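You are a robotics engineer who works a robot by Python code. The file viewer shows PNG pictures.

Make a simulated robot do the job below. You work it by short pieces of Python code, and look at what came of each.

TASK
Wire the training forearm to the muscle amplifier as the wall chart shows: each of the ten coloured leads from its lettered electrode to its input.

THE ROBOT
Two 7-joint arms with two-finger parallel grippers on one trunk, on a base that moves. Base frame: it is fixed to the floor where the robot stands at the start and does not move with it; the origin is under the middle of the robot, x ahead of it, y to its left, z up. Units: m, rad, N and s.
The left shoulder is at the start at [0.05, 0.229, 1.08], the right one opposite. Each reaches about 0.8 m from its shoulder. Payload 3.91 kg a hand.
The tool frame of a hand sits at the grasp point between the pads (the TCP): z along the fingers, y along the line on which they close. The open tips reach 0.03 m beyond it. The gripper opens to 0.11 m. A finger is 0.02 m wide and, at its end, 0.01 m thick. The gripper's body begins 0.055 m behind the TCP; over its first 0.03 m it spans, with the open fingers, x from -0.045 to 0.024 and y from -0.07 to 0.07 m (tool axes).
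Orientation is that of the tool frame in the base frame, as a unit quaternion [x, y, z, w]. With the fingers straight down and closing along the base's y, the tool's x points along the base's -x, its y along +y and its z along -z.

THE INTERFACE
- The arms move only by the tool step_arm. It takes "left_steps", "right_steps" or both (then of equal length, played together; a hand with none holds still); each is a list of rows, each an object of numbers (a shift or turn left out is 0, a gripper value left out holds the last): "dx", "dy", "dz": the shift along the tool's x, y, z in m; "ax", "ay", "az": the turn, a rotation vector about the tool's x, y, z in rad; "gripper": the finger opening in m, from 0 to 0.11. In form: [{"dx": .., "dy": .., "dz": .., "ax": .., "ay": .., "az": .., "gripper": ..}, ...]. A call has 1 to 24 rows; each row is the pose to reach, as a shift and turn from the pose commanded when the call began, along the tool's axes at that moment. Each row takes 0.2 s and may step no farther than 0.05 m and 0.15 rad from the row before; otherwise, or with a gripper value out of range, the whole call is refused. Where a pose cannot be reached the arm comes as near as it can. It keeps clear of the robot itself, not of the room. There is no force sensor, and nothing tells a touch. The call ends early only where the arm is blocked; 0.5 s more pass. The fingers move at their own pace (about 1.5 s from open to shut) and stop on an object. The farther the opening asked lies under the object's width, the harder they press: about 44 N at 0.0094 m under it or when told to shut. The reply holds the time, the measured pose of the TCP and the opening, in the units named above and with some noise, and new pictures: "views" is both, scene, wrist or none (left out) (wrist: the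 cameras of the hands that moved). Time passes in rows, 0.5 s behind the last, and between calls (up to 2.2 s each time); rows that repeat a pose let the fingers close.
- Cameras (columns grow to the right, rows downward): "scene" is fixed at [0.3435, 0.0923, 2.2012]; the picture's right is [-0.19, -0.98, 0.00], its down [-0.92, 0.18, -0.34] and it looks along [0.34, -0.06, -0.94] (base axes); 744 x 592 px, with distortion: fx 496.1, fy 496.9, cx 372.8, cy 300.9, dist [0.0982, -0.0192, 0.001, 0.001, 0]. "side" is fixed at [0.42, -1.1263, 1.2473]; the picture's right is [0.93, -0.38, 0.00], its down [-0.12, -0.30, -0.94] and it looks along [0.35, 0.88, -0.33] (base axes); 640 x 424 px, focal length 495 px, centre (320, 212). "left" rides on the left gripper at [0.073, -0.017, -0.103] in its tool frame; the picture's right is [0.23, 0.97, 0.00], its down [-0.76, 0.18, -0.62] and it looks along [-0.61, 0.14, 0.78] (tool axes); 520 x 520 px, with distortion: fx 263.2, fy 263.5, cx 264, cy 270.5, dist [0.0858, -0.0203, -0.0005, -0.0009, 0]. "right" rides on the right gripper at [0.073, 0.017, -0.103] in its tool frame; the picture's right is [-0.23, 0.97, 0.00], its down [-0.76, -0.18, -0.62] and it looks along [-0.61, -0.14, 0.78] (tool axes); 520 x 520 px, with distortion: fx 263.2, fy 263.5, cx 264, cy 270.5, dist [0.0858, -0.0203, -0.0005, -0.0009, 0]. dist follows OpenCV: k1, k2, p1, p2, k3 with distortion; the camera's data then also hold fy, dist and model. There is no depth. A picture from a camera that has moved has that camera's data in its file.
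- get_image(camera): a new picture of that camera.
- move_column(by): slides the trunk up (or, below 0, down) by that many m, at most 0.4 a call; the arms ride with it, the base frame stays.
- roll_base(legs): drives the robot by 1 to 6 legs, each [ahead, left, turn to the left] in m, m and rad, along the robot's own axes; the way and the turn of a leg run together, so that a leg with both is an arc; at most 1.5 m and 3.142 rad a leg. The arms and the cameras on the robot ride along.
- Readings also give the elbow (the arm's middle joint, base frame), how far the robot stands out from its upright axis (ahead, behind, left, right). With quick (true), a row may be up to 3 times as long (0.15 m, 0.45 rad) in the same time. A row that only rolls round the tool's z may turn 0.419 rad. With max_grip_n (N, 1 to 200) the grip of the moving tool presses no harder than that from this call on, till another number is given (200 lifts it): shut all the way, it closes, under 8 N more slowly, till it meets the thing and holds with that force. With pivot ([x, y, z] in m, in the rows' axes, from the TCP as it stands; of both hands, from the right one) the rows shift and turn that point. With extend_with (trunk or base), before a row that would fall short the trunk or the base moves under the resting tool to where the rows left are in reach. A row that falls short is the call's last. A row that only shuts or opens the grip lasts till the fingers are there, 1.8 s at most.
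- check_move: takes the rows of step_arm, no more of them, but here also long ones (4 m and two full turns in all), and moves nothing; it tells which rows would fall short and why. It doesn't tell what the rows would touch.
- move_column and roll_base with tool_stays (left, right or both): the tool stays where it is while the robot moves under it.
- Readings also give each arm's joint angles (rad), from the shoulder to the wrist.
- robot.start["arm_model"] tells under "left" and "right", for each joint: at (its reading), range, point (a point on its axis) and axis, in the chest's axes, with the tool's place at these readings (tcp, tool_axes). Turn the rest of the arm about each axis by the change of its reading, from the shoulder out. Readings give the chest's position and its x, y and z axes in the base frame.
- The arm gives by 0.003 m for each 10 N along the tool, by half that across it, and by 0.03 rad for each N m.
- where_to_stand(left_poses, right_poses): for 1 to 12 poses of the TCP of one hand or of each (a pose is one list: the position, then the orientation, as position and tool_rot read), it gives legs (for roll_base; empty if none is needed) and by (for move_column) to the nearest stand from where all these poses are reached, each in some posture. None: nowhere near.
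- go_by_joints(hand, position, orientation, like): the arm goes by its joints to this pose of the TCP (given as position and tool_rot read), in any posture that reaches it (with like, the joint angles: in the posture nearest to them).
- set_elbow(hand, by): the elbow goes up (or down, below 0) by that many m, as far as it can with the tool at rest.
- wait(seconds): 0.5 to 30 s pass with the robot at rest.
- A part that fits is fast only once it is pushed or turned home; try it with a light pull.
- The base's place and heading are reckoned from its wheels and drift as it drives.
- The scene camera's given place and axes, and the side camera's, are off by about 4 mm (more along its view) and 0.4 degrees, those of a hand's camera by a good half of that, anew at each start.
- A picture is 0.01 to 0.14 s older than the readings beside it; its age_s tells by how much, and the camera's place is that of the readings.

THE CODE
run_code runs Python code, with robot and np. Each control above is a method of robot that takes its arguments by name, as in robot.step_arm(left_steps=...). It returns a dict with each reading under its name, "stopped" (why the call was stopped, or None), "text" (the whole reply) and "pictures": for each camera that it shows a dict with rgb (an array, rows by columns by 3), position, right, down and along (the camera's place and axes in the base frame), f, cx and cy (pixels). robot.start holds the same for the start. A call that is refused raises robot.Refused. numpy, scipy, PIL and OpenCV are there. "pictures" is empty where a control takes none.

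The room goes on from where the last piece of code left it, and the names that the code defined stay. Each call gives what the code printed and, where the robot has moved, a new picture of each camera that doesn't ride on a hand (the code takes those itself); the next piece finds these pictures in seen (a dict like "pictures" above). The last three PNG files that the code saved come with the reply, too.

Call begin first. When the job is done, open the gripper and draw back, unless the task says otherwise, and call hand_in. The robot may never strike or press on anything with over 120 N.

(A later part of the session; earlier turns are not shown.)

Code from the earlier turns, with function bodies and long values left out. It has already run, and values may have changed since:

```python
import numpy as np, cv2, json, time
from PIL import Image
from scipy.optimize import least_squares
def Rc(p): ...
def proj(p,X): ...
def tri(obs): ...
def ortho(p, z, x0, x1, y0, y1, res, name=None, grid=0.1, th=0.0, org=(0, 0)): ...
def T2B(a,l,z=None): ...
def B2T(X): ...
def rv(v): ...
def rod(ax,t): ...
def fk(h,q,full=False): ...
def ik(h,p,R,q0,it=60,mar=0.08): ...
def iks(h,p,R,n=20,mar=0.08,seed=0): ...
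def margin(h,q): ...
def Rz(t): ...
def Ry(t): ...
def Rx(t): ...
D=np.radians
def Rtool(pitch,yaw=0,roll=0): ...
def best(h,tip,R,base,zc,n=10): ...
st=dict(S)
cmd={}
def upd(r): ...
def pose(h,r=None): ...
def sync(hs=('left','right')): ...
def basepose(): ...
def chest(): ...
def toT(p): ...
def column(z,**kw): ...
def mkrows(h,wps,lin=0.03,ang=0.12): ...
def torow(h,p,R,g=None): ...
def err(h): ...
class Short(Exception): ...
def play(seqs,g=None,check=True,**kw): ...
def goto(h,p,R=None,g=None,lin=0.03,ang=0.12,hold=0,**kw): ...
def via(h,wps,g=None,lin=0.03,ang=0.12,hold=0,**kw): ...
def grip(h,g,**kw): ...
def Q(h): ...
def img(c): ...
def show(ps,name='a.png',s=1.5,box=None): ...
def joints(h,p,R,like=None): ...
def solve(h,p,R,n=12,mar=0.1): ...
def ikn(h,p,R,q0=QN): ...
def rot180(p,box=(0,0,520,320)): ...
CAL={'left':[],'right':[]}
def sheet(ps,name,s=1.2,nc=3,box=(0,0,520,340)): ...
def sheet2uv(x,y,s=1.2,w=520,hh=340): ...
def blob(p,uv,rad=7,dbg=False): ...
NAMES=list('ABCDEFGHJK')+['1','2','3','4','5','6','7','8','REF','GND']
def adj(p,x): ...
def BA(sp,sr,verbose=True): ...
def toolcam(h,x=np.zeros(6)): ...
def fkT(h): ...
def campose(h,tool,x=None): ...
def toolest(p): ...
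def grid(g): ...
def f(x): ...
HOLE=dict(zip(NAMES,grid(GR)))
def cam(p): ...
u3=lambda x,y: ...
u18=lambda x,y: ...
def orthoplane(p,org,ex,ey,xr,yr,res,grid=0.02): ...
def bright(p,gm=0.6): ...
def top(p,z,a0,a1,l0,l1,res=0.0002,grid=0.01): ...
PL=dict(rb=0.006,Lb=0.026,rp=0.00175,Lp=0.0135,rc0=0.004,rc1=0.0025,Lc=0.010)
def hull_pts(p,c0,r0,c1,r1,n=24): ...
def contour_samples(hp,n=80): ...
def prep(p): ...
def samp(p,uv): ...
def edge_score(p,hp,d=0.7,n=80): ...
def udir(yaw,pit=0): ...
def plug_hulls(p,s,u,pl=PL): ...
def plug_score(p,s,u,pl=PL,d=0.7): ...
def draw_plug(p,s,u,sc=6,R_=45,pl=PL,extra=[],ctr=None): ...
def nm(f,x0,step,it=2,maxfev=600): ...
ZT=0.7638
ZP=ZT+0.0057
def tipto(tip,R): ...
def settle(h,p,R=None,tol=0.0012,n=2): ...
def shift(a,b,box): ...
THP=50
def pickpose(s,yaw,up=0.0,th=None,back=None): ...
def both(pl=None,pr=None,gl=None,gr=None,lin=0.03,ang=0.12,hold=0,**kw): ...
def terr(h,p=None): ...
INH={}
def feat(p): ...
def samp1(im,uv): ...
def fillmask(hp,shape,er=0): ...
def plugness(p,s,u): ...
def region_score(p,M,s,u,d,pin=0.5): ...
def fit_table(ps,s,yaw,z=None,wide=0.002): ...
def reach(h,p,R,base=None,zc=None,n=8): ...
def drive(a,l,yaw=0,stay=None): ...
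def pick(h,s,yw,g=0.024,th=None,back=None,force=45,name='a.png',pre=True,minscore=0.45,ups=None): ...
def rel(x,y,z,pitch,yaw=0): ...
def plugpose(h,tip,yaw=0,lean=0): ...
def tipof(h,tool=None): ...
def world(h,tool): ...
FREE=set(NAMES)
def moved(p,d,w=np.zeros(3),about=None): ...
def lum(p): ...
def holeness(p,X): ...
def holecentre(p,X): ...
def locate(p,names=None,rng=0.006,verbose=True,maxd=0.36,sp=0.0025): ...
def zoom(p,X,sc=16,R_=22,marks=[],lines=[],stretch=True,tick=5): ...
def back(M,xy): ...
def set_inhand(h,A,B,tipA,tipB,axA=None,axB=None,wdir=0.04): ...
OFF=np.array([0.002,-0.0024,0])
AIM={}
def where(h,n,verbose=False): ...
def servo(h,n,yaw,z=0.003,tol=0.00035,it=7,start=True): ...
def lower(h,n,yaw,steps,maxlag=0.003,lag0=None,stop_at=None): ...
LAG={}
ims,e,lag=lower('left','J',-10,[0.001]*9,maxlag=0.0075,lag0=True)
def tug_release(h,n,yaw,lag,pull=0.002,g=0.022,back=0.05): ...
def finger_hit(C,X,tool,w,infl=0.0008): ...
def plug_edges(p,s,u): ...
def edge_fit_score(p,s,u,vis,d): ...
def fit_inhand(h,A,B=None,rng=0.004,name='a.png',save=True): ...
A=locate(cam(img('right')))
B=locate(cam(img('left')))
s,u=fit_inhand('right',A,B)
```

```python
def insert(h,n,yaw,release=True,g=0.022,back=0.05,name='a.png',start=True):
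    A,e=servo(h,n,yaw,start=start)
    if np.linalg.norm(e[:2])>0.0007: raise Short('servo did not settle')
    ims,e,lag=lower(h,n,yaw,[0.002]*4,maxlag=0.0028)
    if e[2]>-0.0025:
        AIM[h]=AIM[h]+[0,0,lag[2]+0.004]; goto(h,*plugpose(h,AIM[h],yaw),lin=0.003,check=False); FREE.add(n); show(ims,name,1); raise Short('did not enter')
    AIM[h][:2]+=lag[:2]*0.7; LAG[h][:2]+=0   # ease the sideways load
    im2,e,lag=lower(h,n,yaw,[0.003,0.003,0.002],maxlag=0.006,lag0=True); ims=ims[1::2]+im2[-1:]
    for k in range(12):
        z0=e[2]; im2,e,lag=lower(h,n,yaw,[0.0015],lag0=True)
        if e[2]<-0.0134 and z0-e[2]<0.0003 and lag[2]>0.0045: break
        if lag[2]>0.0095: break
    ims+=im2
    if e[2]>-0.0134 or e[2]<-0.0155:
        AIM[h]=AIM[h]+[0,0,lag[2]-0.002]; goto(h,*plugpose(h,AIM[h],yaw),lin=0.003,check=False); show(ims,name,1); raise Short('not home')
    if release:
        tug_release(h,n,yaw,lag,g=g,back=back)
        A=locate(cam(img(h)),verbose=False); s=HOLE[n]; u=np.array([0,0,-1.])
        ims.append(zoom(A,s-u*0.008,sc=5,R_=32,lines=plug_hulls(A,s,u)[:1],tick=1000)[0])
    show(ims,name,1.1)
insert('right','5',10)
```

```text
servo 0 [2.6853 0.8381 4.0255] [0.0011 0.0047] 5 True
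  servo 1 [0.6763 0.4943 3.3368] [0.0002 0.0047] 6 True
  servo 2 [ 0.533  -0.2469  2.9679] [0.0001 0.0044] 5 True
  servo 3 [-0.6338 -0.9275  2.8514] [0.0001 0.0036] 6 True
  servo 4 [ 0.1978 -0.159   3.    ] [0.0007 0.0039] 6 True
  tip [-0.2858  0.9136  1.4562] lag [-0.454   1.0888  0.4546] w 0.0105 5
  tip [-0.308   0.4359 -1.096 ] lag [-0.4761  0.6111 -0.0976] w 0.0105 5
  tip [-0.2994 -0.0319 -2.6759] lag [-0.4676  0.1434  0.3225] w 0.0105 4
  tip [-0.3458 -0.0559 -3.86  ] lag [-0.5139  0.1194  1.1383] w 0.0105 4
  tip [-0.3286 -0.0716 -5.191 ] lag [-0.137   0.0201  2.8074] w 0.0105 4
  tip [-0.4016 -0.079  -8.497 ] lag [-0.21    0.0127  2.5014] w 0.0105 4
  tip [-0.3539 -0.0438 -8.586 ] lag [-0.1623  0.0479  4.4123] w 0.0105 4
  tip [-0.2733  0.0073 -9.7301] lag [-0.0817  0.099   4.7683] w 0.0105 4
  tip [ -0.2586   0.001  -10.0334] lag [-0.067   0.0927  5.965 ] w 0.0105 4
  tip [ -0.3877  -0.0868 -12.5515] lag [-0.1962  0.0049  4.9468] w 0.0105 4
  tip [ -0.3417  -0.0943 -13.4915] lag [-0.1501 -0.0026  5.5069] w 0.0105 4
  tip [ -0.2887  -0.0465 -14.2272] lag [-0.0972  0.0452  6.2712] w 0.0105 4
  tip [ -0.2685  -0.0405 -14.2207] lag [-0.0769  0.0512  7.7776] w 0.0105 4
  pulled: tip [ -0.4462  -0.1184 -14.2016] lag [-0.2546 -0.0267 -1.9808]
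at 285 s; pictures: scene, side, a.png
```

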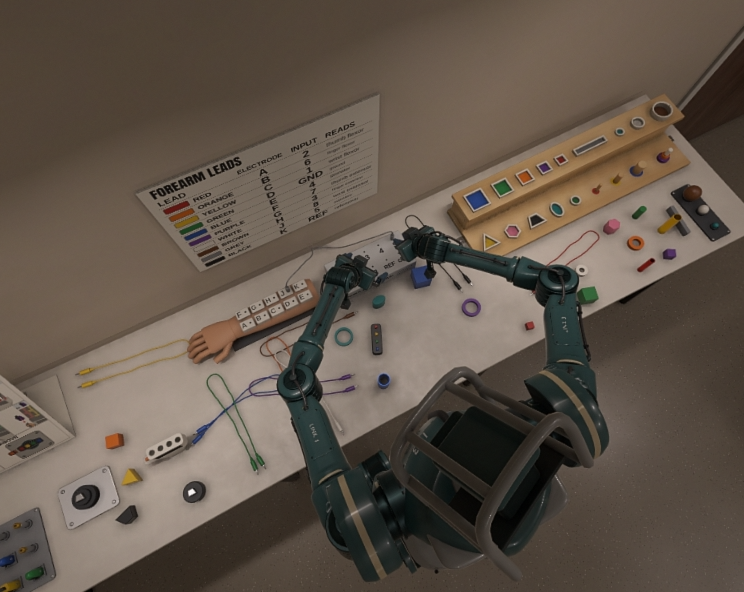

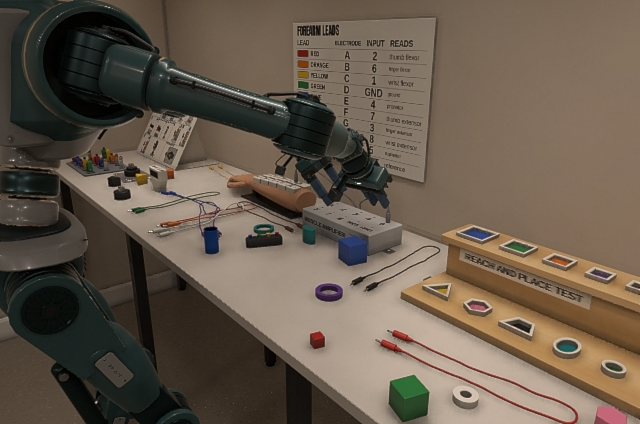

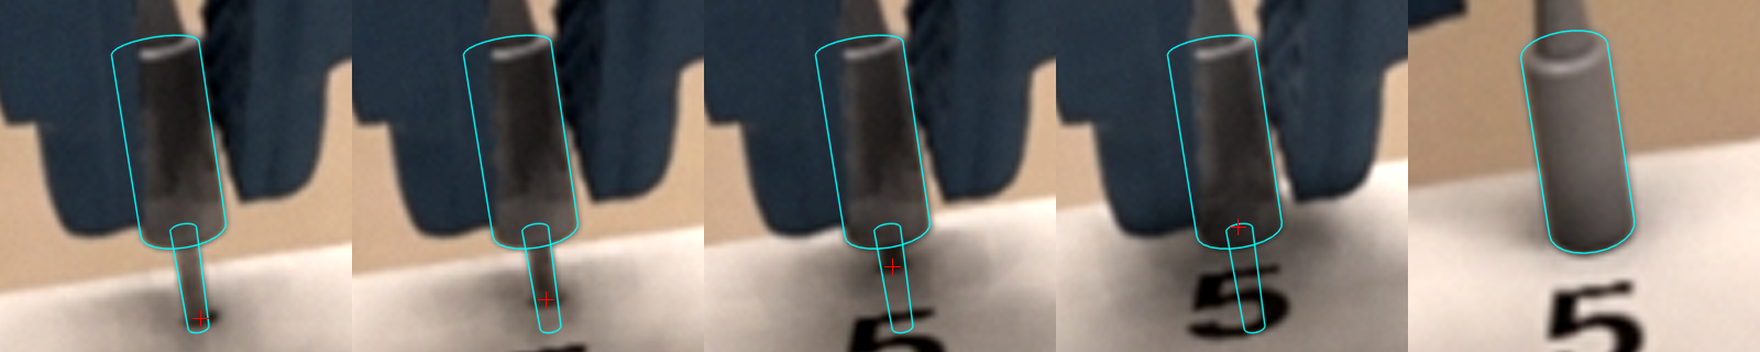

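```python
both(((0.70,0.05,1.0),Rtool(10,0)),((0.70,-0.40,1.0),Rtool(10,0)),gl=0.05,gr=0.05)
def LABC(n): return HOLE[n]+(np.array([0,0.0185,0]) if n in 'ABCDEFGHJK' else np.array([-0.0215,0,0]))
def LABS(n): return (0.012,0.010) if n in 'ABCDEFGHJK' else ((0.012,0.022) if len(n)>1 else (0.0135,0.011))
RES=0.00025
def labgrid(n):
    ha,hl=LABS(n); na,nl=int(ha/RES),int(hl/RES)
    ll,aa=np.meshgrid(-np.arange(-nl,nl+1)*RES,-np.arange(-na,na+1)*RES)
    return LABC(n)+np.dstack([aa,ll,0*aa])
sv=(set(FREE),OFF.copy()); FREE=set(NAMES); OFF=np.zeros(3)
CL=[locate(cam(p),verbose=False) for h in CAL for p in CAL[h]]
FREE,OFF=sv
TPL={}
for n in NAMES:
    G=labgrid(n); c=[]
    for p in CL:
        v=LABC(n)-p['position']; d=np.linalg.norm(v); uv=proj(p,G.reshape(-1,3))
        if n not in p['obs'] or uv.min()<3 or uv.max()>516: continue
        t=samp1(p['rgb'].astype(np.float32).mean(2),uv).reshape(G.shape[:2]); rgb=samp1(p['rgb'].astype(np.float32),uv)
        if ((rgb[:,2]-rgb[:,0])>8).mean()>0.01: continue
        t=t/np.percentile(cv2.GaussianBlur(t,(0,0),2),75); c.append((-v[2]/d/d,t))
    c.sort(key=lambda x:-x[0]); TPL[n]=np.mean([t for _,t in c[:2]],0).astype(np.float32)
row=lambda ns:np.hstack([cv2.resize(np.clip(TPL[n]*200,0,255).astype(np.uint8),(140,140)) for n in ns])
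Image.fromarray(np.vstack([row(NAMES[:10]),row(NAMES[10:])])).save('a.png')
```

```text
at 288 s; pictures: scene, side, a.png
```

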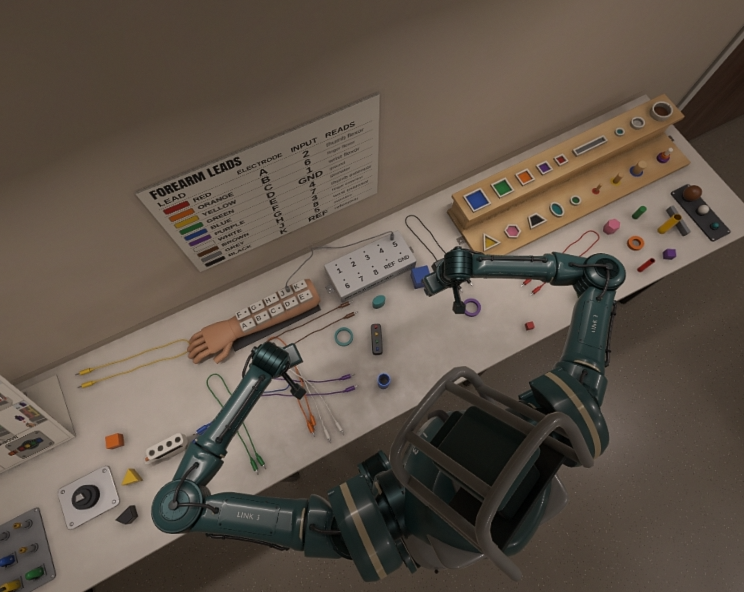

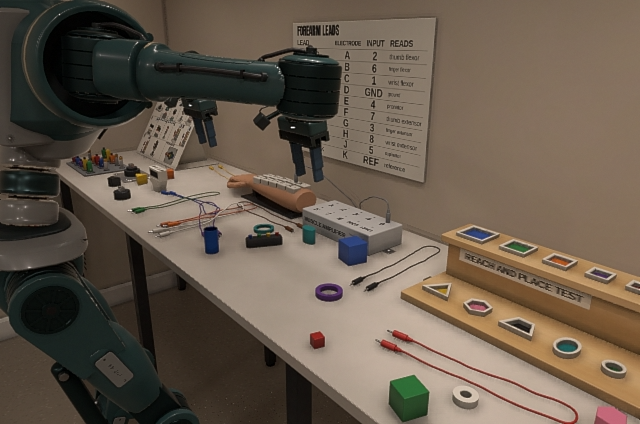

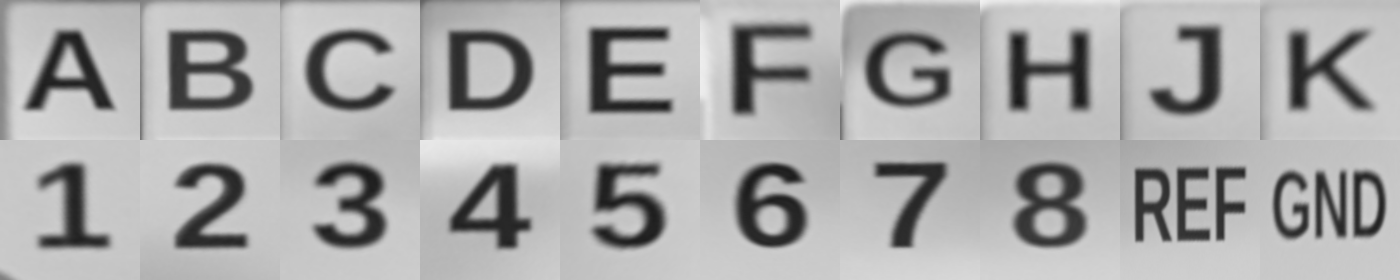

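```python
def label_obs(p,n,rng):
    T=TPL[n]; c=6 if n in 'ABCDEFGHJK' else 0; T=cv2.GaussianBlur(T,(0,0),1.0)[4:-4,c:]
    ha,hl=LABS(n); na,nl=int(ha/RES),int(hl/RES); m=int(rng/RES)
    ll,aa=np.meshgrid(-np.arange(-nl+c-m,nl+m+1)*RES,-np.arange(-na+4-m,na-4+m+1)*RES)
    uv=proj(p,(LABC(n)+np.dstack([aa,ll,0*aa])).reshape(-1,3)).astype(np.float32).reshape(aa.shape+(2,))
    if 'g' not in p: p['g']=p['rgb'].astype(np.float32).mean(2)
    inner=uv[m:-m,m:-m]
    if inner.min()<1 or inner.max()>518: return None
    I=cv2.remap(p['g'],uv[...,0],uv[...,1],cv2.INTER_CUBIC,borderMode=cv2.BORDER_REPLICATE)
    r=cv2.matchTemplate(I,T,cv2.TM_CCOEFF_NORMED); i,j=np.unravel_index(r.argmax(),r.shape)
    if i in(0,r.shape[0]-1) or j in(0,r.shape[1]-1): return None
    sub=lambda a,b,c_:0.5*(a-c_)/(a-2*b+c_-1e-9)
    sh=-np.array([i+sub(*r[i-1:i+2,j])-m,j+sub(*r[i,j-1:j+2])-m,0])*RES
    return proj(p,LABC(n)+sh),r[i,j],sh
def locate(p,rng=0.006,verbose=True,maxd=0.36,sp=0.0025,useholes=True):
    p=moved(p,-OFF); p['g']=p['rgb'].astype(np.float32).mean(2); lum(p)
    def seen_(X):
        v=X-p['position']; d=np.linalg.norm(v); return d<maxd and v@p['along']/d>0.55 and -v[2]/d>0.22
    x=np.zeros(6); q=p
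    for rnd in range(2):
        obs={}; shs=[]
        for n in NAMES:
            if not seen_(LABC(n)): continue
            o=label_obs(q,n,rng+0.002 if rnd==0 else 0.003)
            if o and o[1]>(0.78 if rnd==0 else 0.84): obs['L'+n]=(LABC(n),o[0],0.15+3*max(0,0.95-o[1])); shs.append(o[2])
        if rnd==0 and not shs: raise Short('no landmarks')
        if useholes:
            sh0=np.median(shs,0) if rnd==0 else np.zeros(3); g=np.arange(-0.002,0.0021,0.0005); sh=sh0+np.array([[i,j,0] for i in g for j in g])
            for n in NAMES:
                if n not in FREE or not seen_(HOLE[n]): continue
                sc=holeness(q,HOLE[n]+sh)
                if sc.max()>0.2:
                    uv=holecentre(q,HOLE[n]+sh[sc.argmax()])
                    if uv is not None: obs[n]=(HOLE[n],uv,0.13)
        if not obs: raise Short('no landmarks')
        for it in range(5):
            Xo=np.array([o[0] for o in obs.values()]); U=np.array([o[1] for o in obs.values()]); sg=np.array([o[2] for o in obs.values()])[:,None]
            f=lambda x:np.r_[((proj(moved(p,x[:3],x[3:]),Xo)-U)/sg).ravel(),x[:2]/sp,x[2]/0.001,x[3:]/0.004]
            x=least_squares(f,x,loss='soft_l1',x_scale=0.001).x; q=moved(p,x[:3],x[3:]); res=np.linalg.norm(proj(q,Xo)-U,axis=1)
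            if res.max()<0.6 or len(obs)<3: break
            obs.pop(list(obs)[res.argmax()])
    q['obs']={n:o[1] for n,o in obs.items() if n[0]!='L'}; q['nobs']=list(obs); q['corr']=x
    if verbose: print('  locate',p['hand'],' '.join(obs),'res %.2f'%res.max(),'corr',np.round(x*1000,1))
    return q
t=time.time()
for p in (A,B):
    p0=moved(p,OFF+[0.002,-0.002,0.0005]); 
    for uh in (True,False):
        q=locate(p0,useholes=uh); print(((q['tool'][0]+0.05*q['tool'][1][:,2])-(p['tool'][0]+0.05*p['tool'][1][:,2]))*1000)
print(time.time()-t)
drive(0.25,-0.08,0)
goto('left',(0.68,0.09,0.93),Rtool(-10,-12),g=0.11,hold=1); V1=cam(img('left'))
show([top(V1,ZT+0.003,0.47,0.87,-0.2,0.42,res=0.0004,grid=0.05)],'a.png',1)
```

```text
locate right L3 L4 L5 3 4 REF GND res 0.57 corr [-2.   1.9 -0.5  0.8 -0.3  0.6]
[0.0115 0.0394 0.0203]
  locate right L3 L4 L5 res 0.12 corr [-1.9  2.5 -0.3 -0.9  0.9 -1. ]
[0.0927 0.2733 0.0374]
  locate left L2 L3 L4 L5 L7 L8 LREF 1 2 3 4 6 7 8 REF GND res 0.42 corr [-2.1  2.  -0.1  0.2  1.4  0.6]
[-0.098   0.03    0.2251]
  locate left L1 L2 L3 L4 L5 L7 L8 LREF res 0.10 corr [-2.   1.7 -0.3  0.   0.4  0.2]
[ 0.0048 -0.2681  0.1774]
0.8455438613891602
base [ 0.2541 -0.0831 -0.0207] 1.2104
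at 292 s; pictures: scene, side, a.png
```

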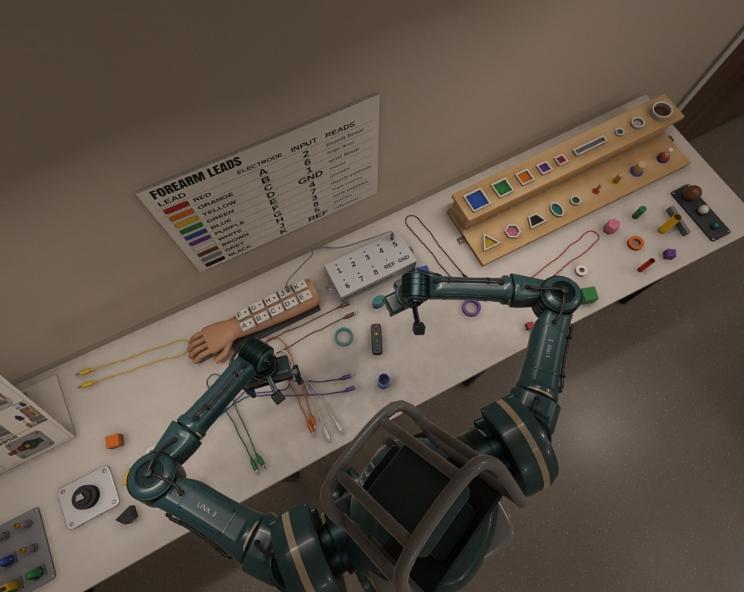

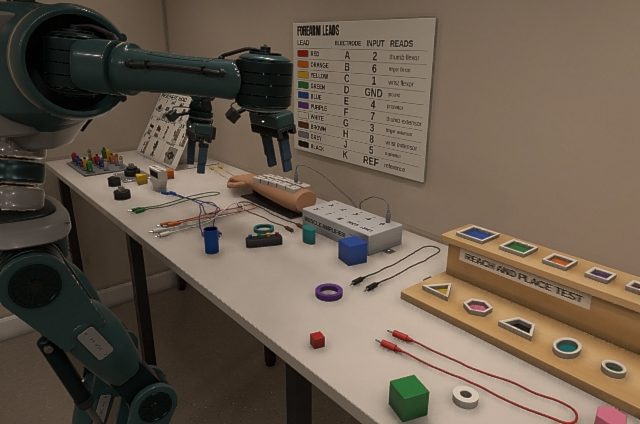

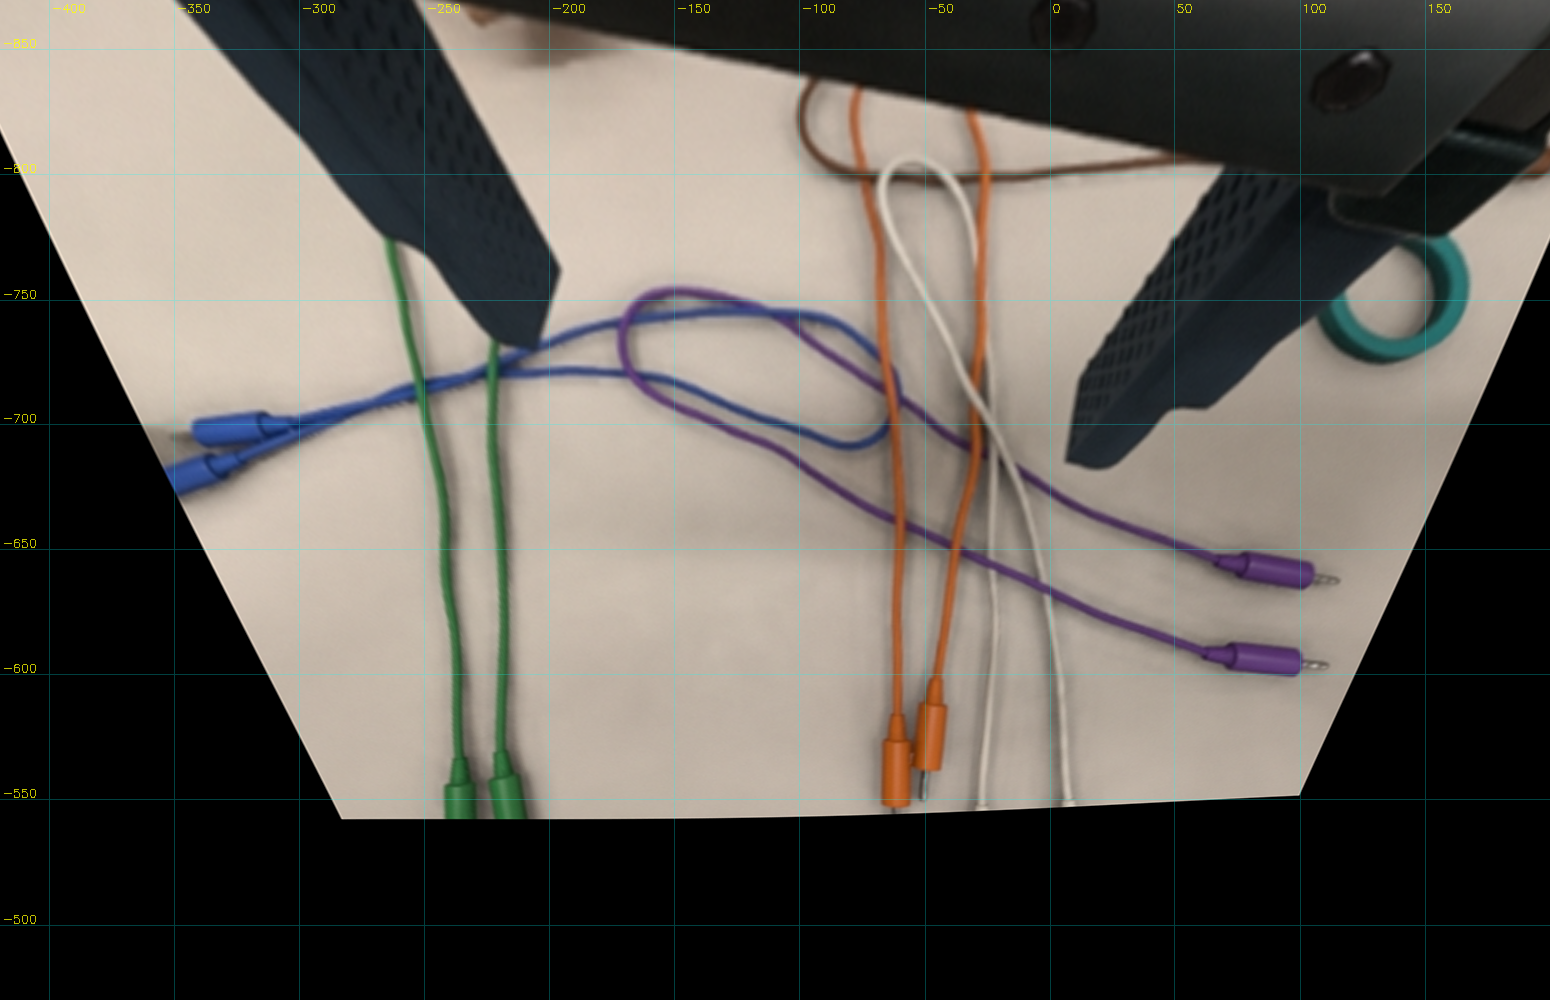

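```python
goto('left',(0.79,0.06,0.85),Rtool(0,0),g=0.11,hold=1); V1=cam(img('left'))
goto('left',(0.77,0.07,0.84),Rtool(15,-75),hold=1); V2=cam(img('left'))
goto('left',(0.78,0.06,0.87),Rtool(0,0))
print(V1['position'],V2['position'])
show([np.vstack([top(p,ZT+z,0.72,0.83,0.0,0.12,res=0.00025) for p in (V1,V2)]) for z in (0.005,0.015,0.025)],'a.png',1)
```

```text
[0.715  0.0397 0.9565] [0.7282 0.1625 0.9234]
at 299 s; pictures: scene, side, a.png
```

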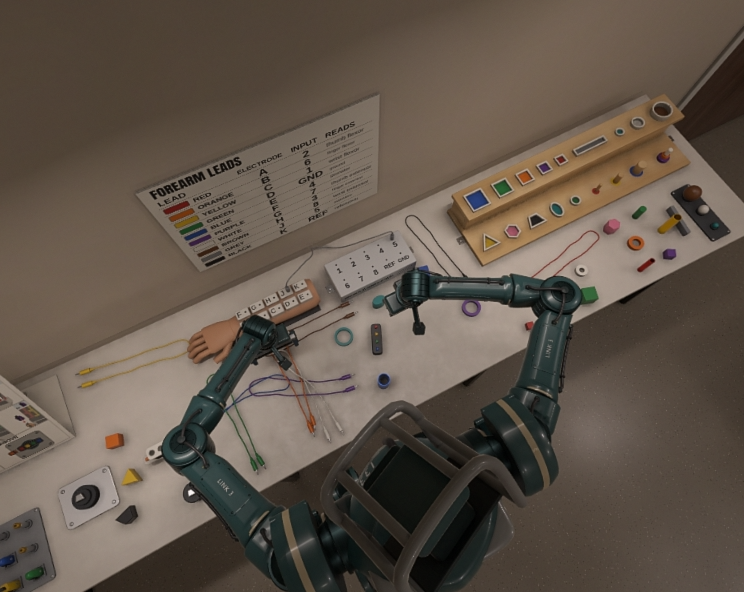

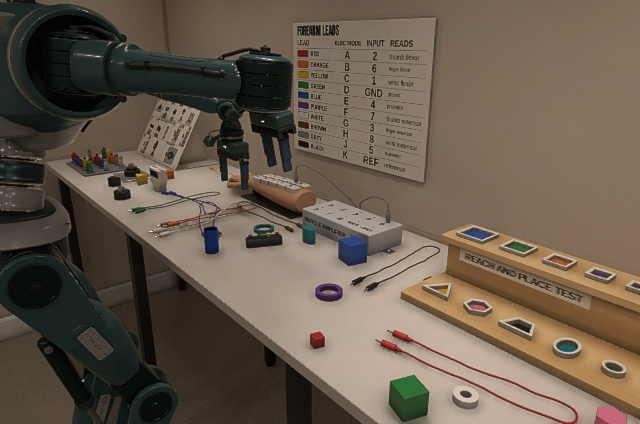

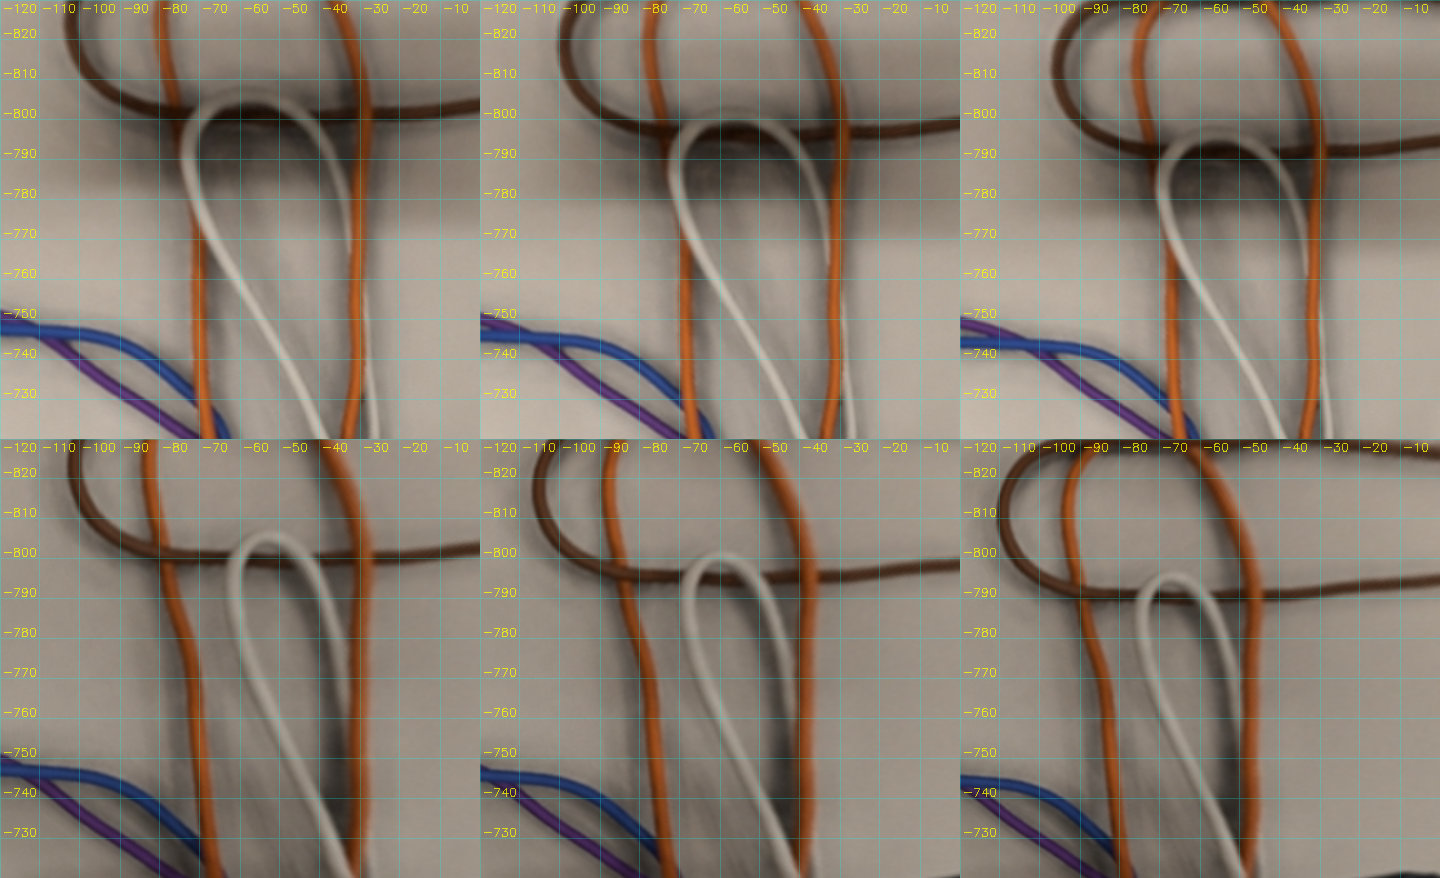

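```python
def tipto(tip,R): return np.array(tip)-0.0268*R[:,2]
def pinch(h,a,l,z,yaw,g=0.018,force=15,pitch=0):
    R=Rtool(pitch,yaw)
    goto(h,tipto((a,l,z+0.035),R),R,g=g,hold=1)
    goto(h,tipto((a,l,z+0.004),R),lin=0.012,hold=1); e=pose(h)[0]-cmd[h][0]; e[2]=0
    goto(h,tipto(np.array((a,l,z))-0.7*e,R),lin=0.003,hold=1); p=img(h); print('err',err(h)[0]*1000)
    grip(h,0.0,max_grip_n=force); print('width',st[h+'_width']); return R,p
Rg,p=pinch('left',0.786,0.0705,ZT+0.009,0,g=0.02)
goto('left',tipto((0.80,0.06,0.81),Rg),lin=0.01)
goto('right',(0.62,-0.13,0.92),Rtool(20,72),g=0.11,hold=1); print(Q('right'))
W=[img('right')]
for tip in [(0.81,0.05,0.87),(0.80,0.04,0.93),(0.78,0.035,0.99)]:
    goto('left',tipto(tip,Rg),lin=0.01,hold=1); W.append(img('right')); print(st['left_width'])
sheet(W,'a.png',1.7,nc=2,box=(0,0,520,310))
```

```text
err [ 0.8345 -0.7468 -1.    ]
width 0.003
[ 1.274  0.649 -1.648  2.086  1.162 -1.121  0.208]
0.003
0.003
0.003
at 313 s; pictures: scene, side, a.png
```

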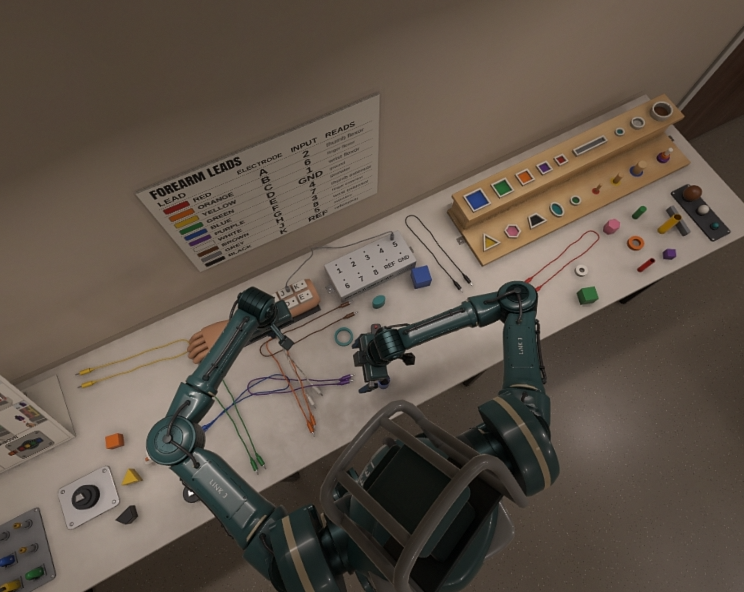

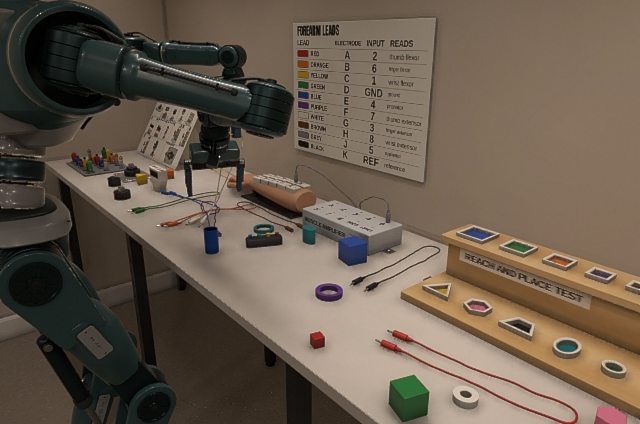

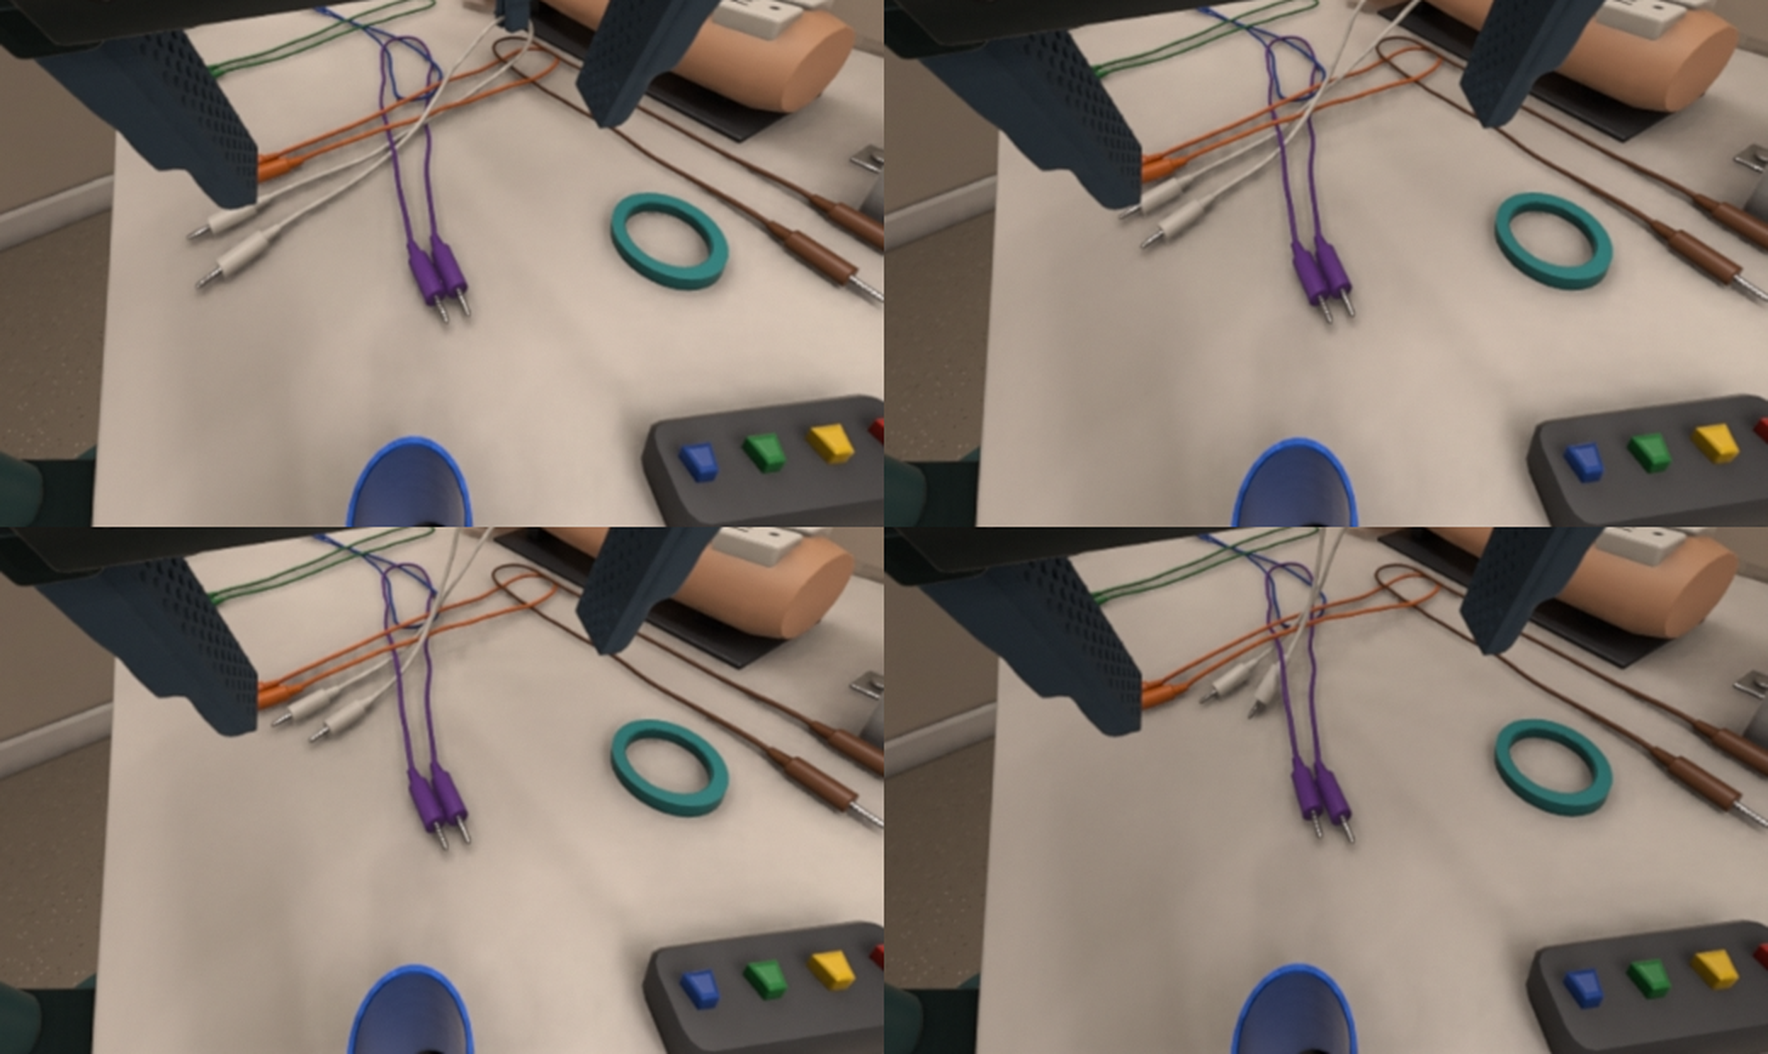

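```python
W=[]
for tip in [(0.75,0.03,1.03),(0.72,0.03,1.065),(0.70,0.03,1.10),(0.69,0.03,1.135)]:
    goto('left',tipto(tip,Rg),lin=0.008,hold=1); W.append(img('right')); print(st['left_width'])
sheet(W,'a.png',3,nc=2,box=(140,130,420,320))
```

```text
0.003
0.003
0.003
0.003
at 321 s; pictures: scene, side, a.png
```

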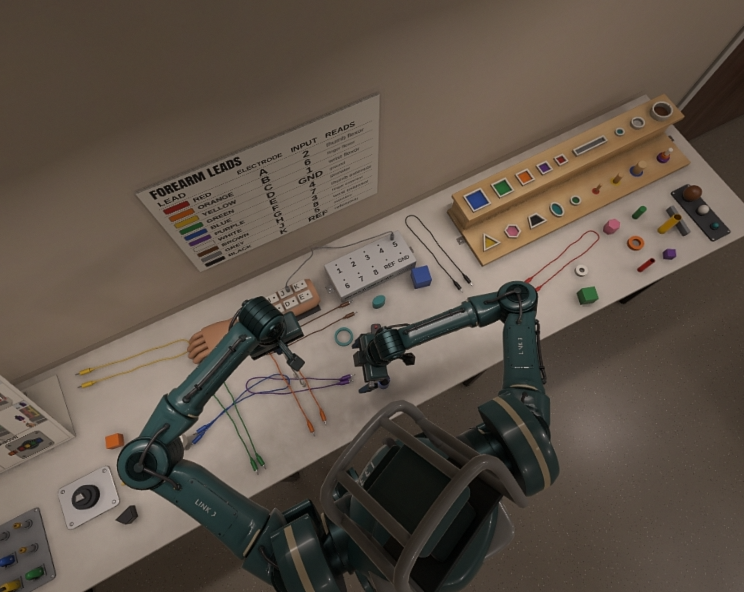

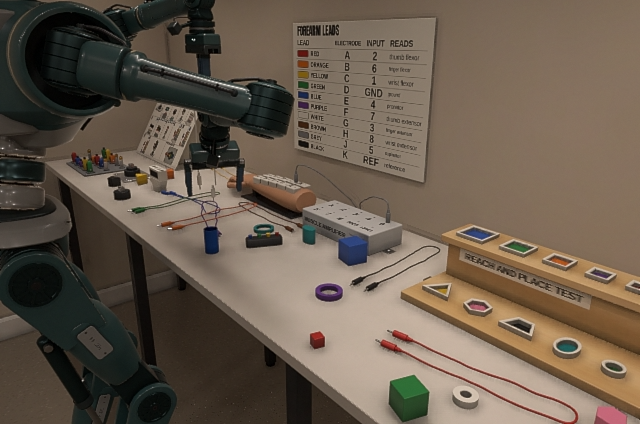

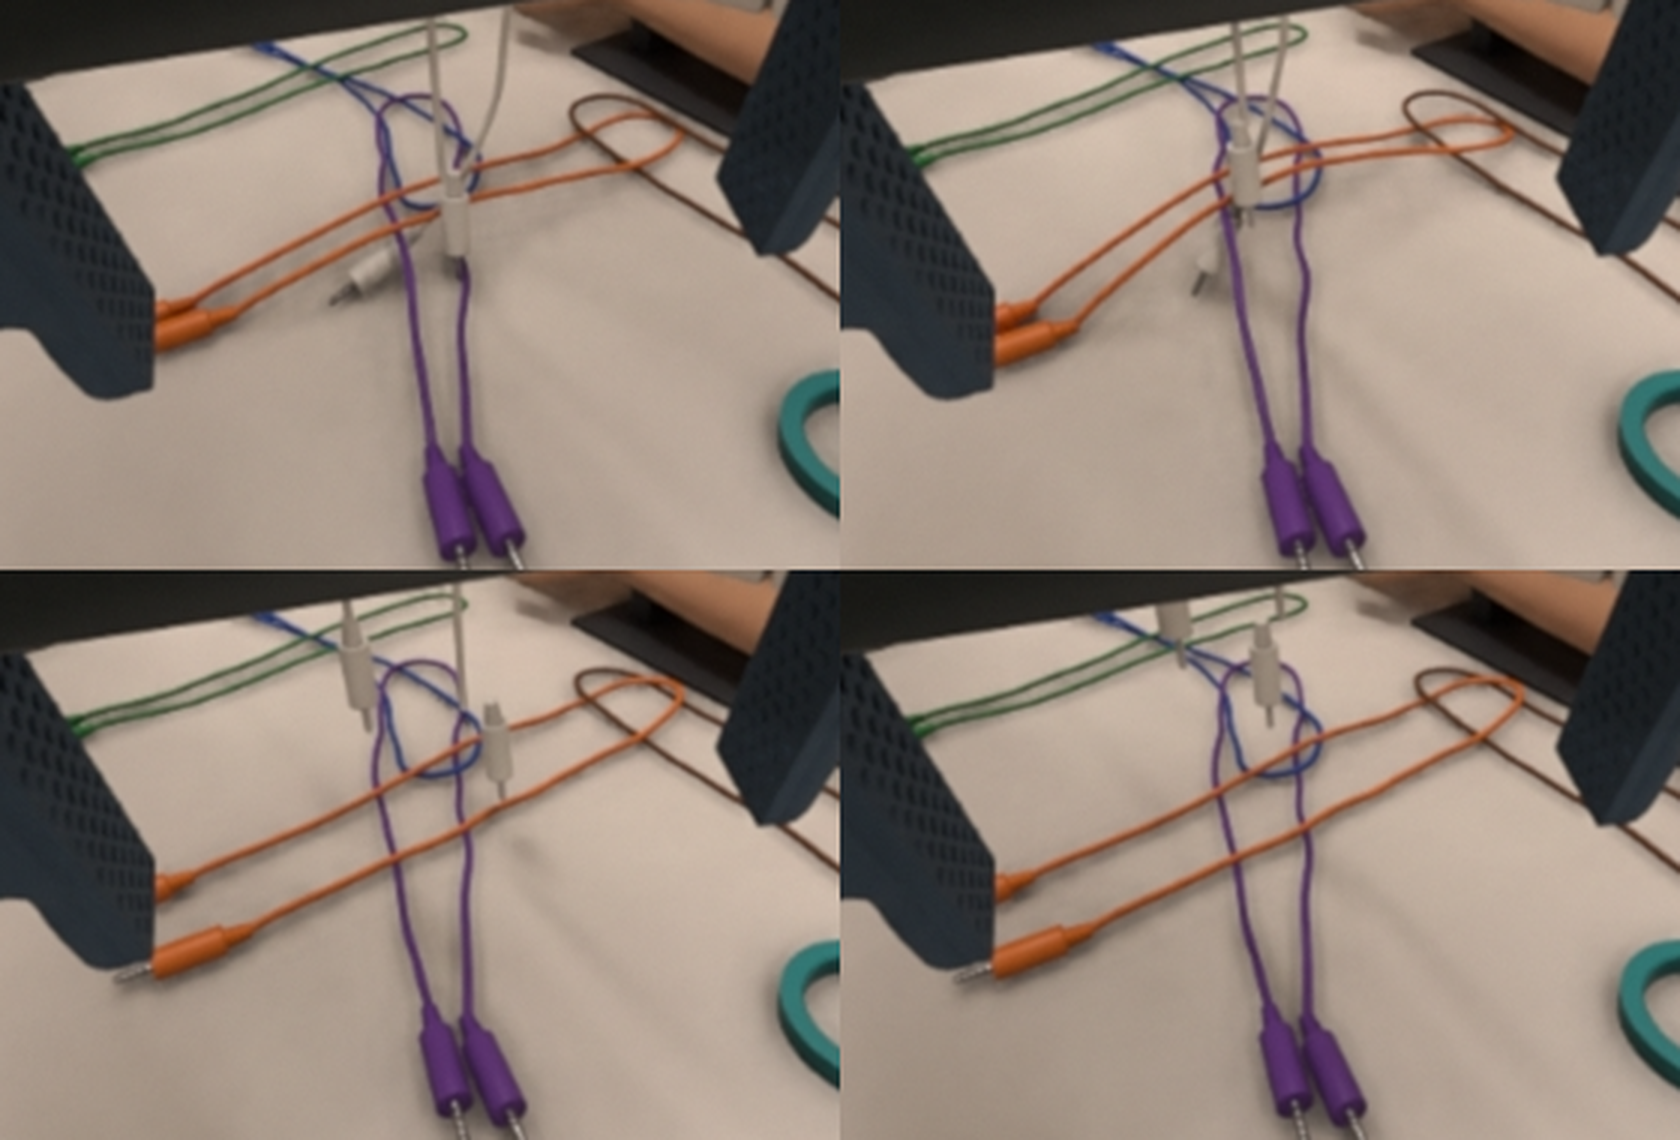

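```python
def lay(h,l,yaw,a0=0.585,a1=0.83,L=0.335,l1=None,g=0.02,wait=10):
    l1=l if l1 is None else l1
    R=Rtool(0,yaw); P=lambda a,f,z:(tipto((a,l+(l1-l)*f,z),R),R)
    goto(h,*P(a0,0,ZT+L+0.025),lin=0.01,ang=0.06,hold=wait)
    d=a1-a0
    via(h,[P(a0,0,ZT+L-0.012),P(a0+0.14*d,0.14,ZT+L-0.035),P(a0+0.4*d,0.4,ZT+L-0.085),P(a0+0.66*d,0.66,ZT+0.18),P(a0+0.9*d,0.9,ZT+0.095),P(a1,1,ZT+0.04),P(a1,1,ZT+0.012)],lin=0.012,hold=1)
    grip(h,g); goto(h,*P(a1-0.01,1,ZT+0.13),lin=0.02)
goto('right',(0.62,-0.3,1.0),Rtool(0,10))
lay('left',0.125,-70)
both(((0.62,0.1,1.0),Rtool(-15,0)),((0.62,-0.32,1.0),Rtool(-15,0)),gl=0.11)
drive(0.205,-0.08,0); drive(0.205,0.12,0)
goto('left',(0.62,0.15,0.92),Rtool(-15,-10),g=0.11,hold=1)
V1=cam(img('left'))
show([top(V1,ZP,0.46,0.76,-0.05,0.32,res=0.0003,grid=0.02)],'a.png',1)
```

```text
base [ 0.2015 -0.082   0.0043] 1.2144
base [0.2048 0.1266 0.0113] 1.2135
at 353 s; pictures: scene, side, a.png
```

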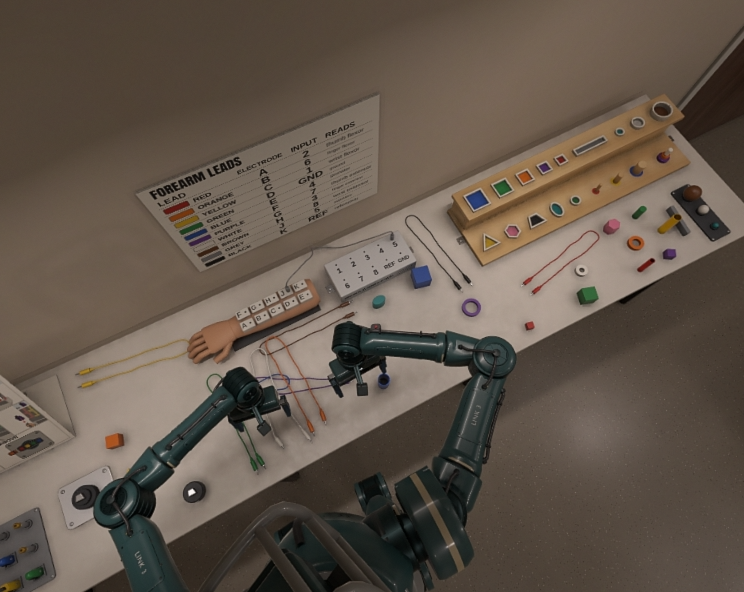

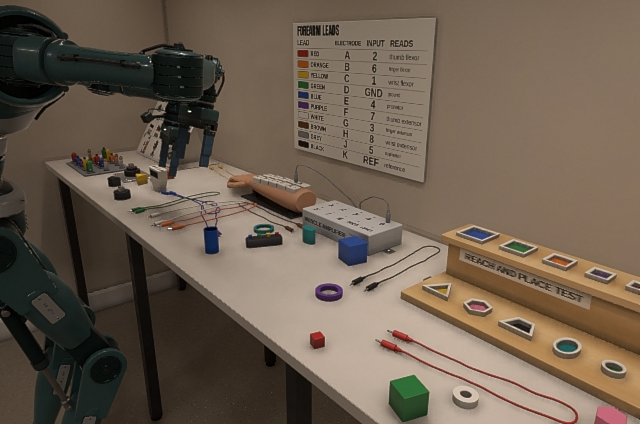

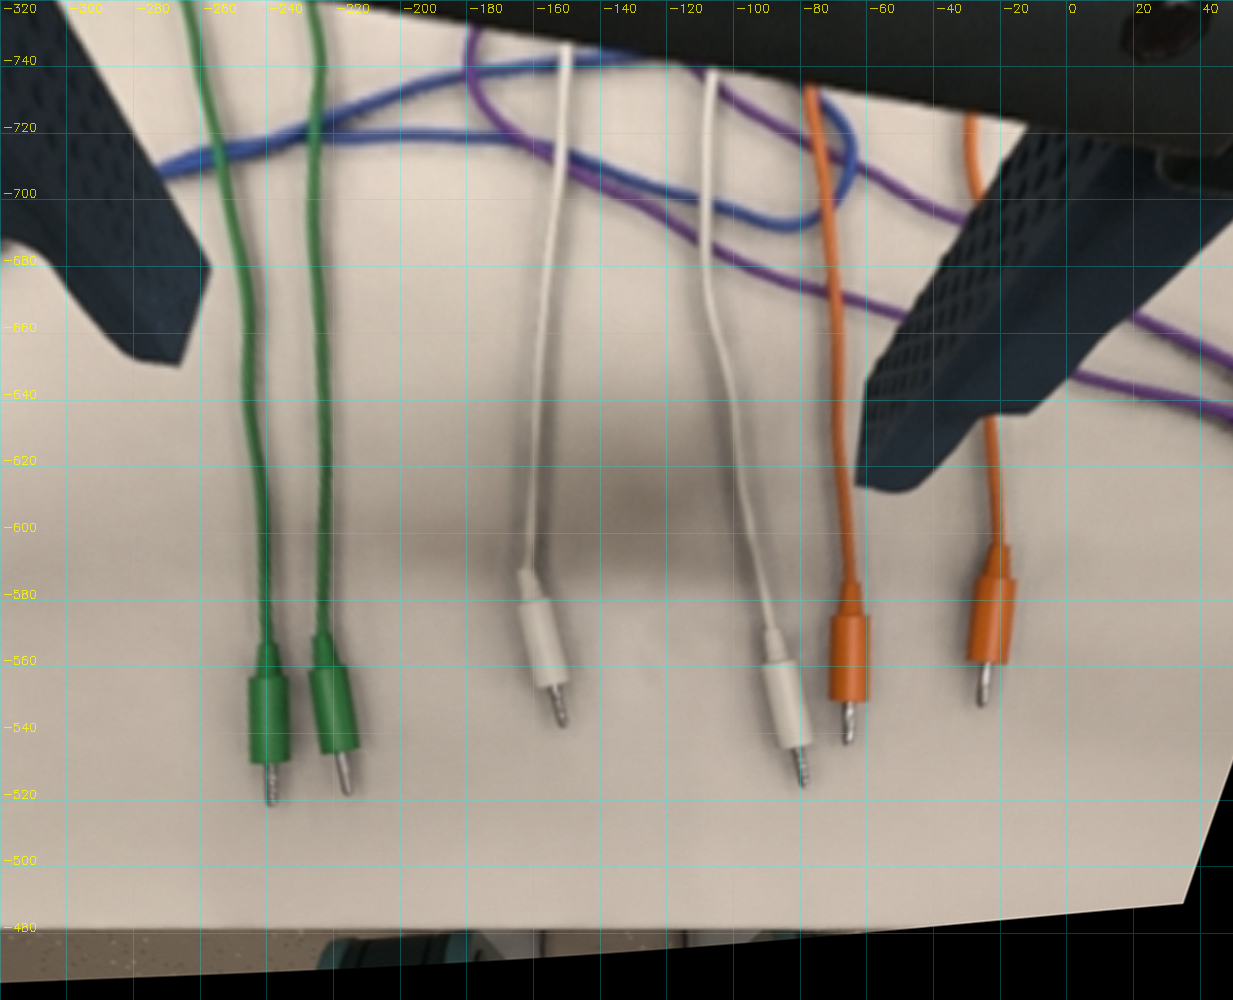

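```python
BACK=0.0145; UPS={'left':[-0.0018],'right':[-0.002]}
goto('right',(0.60,-0.2,1.0),Rtool(-15,0))
v=pick('left',(0.555,0.154),D(194))
via('left',[((0.60,0.2,0.87),Rtool(-35,0)),((0.66,0.34,0.96),Rtool(10,0))],lin=0.02)
goto('right',(0.58,0.10,0.87),Rtool(-25,15),g=0.08,hold=1); V1=cam(img('right'))
show([top(V1,ZP,0.48,0.66,0.0,0.25,res=0.00025,grid=0.01)],'b.png',1)
```

```text
fit1 [0.5547 0.1528 0.7695] 194.7259505992743 0.8329251408576965
fit2 [0.5551 0.1543 0.7695] 194.00977795473756 1.0132735967636108 e [-0.0009  0.0001  0.0009]
  up -0.0018 err [-1.2142 -1.5048  2.3007] [ 1.5712 -2.32  ]
width 0.0104 0.0104 in hand (array([ 0.0037, -0.    ,  0.0344]), array([0.6428, 0.    , 0.766 ]))
at 369 s; pictures: scene, side, a.png, b.png
```

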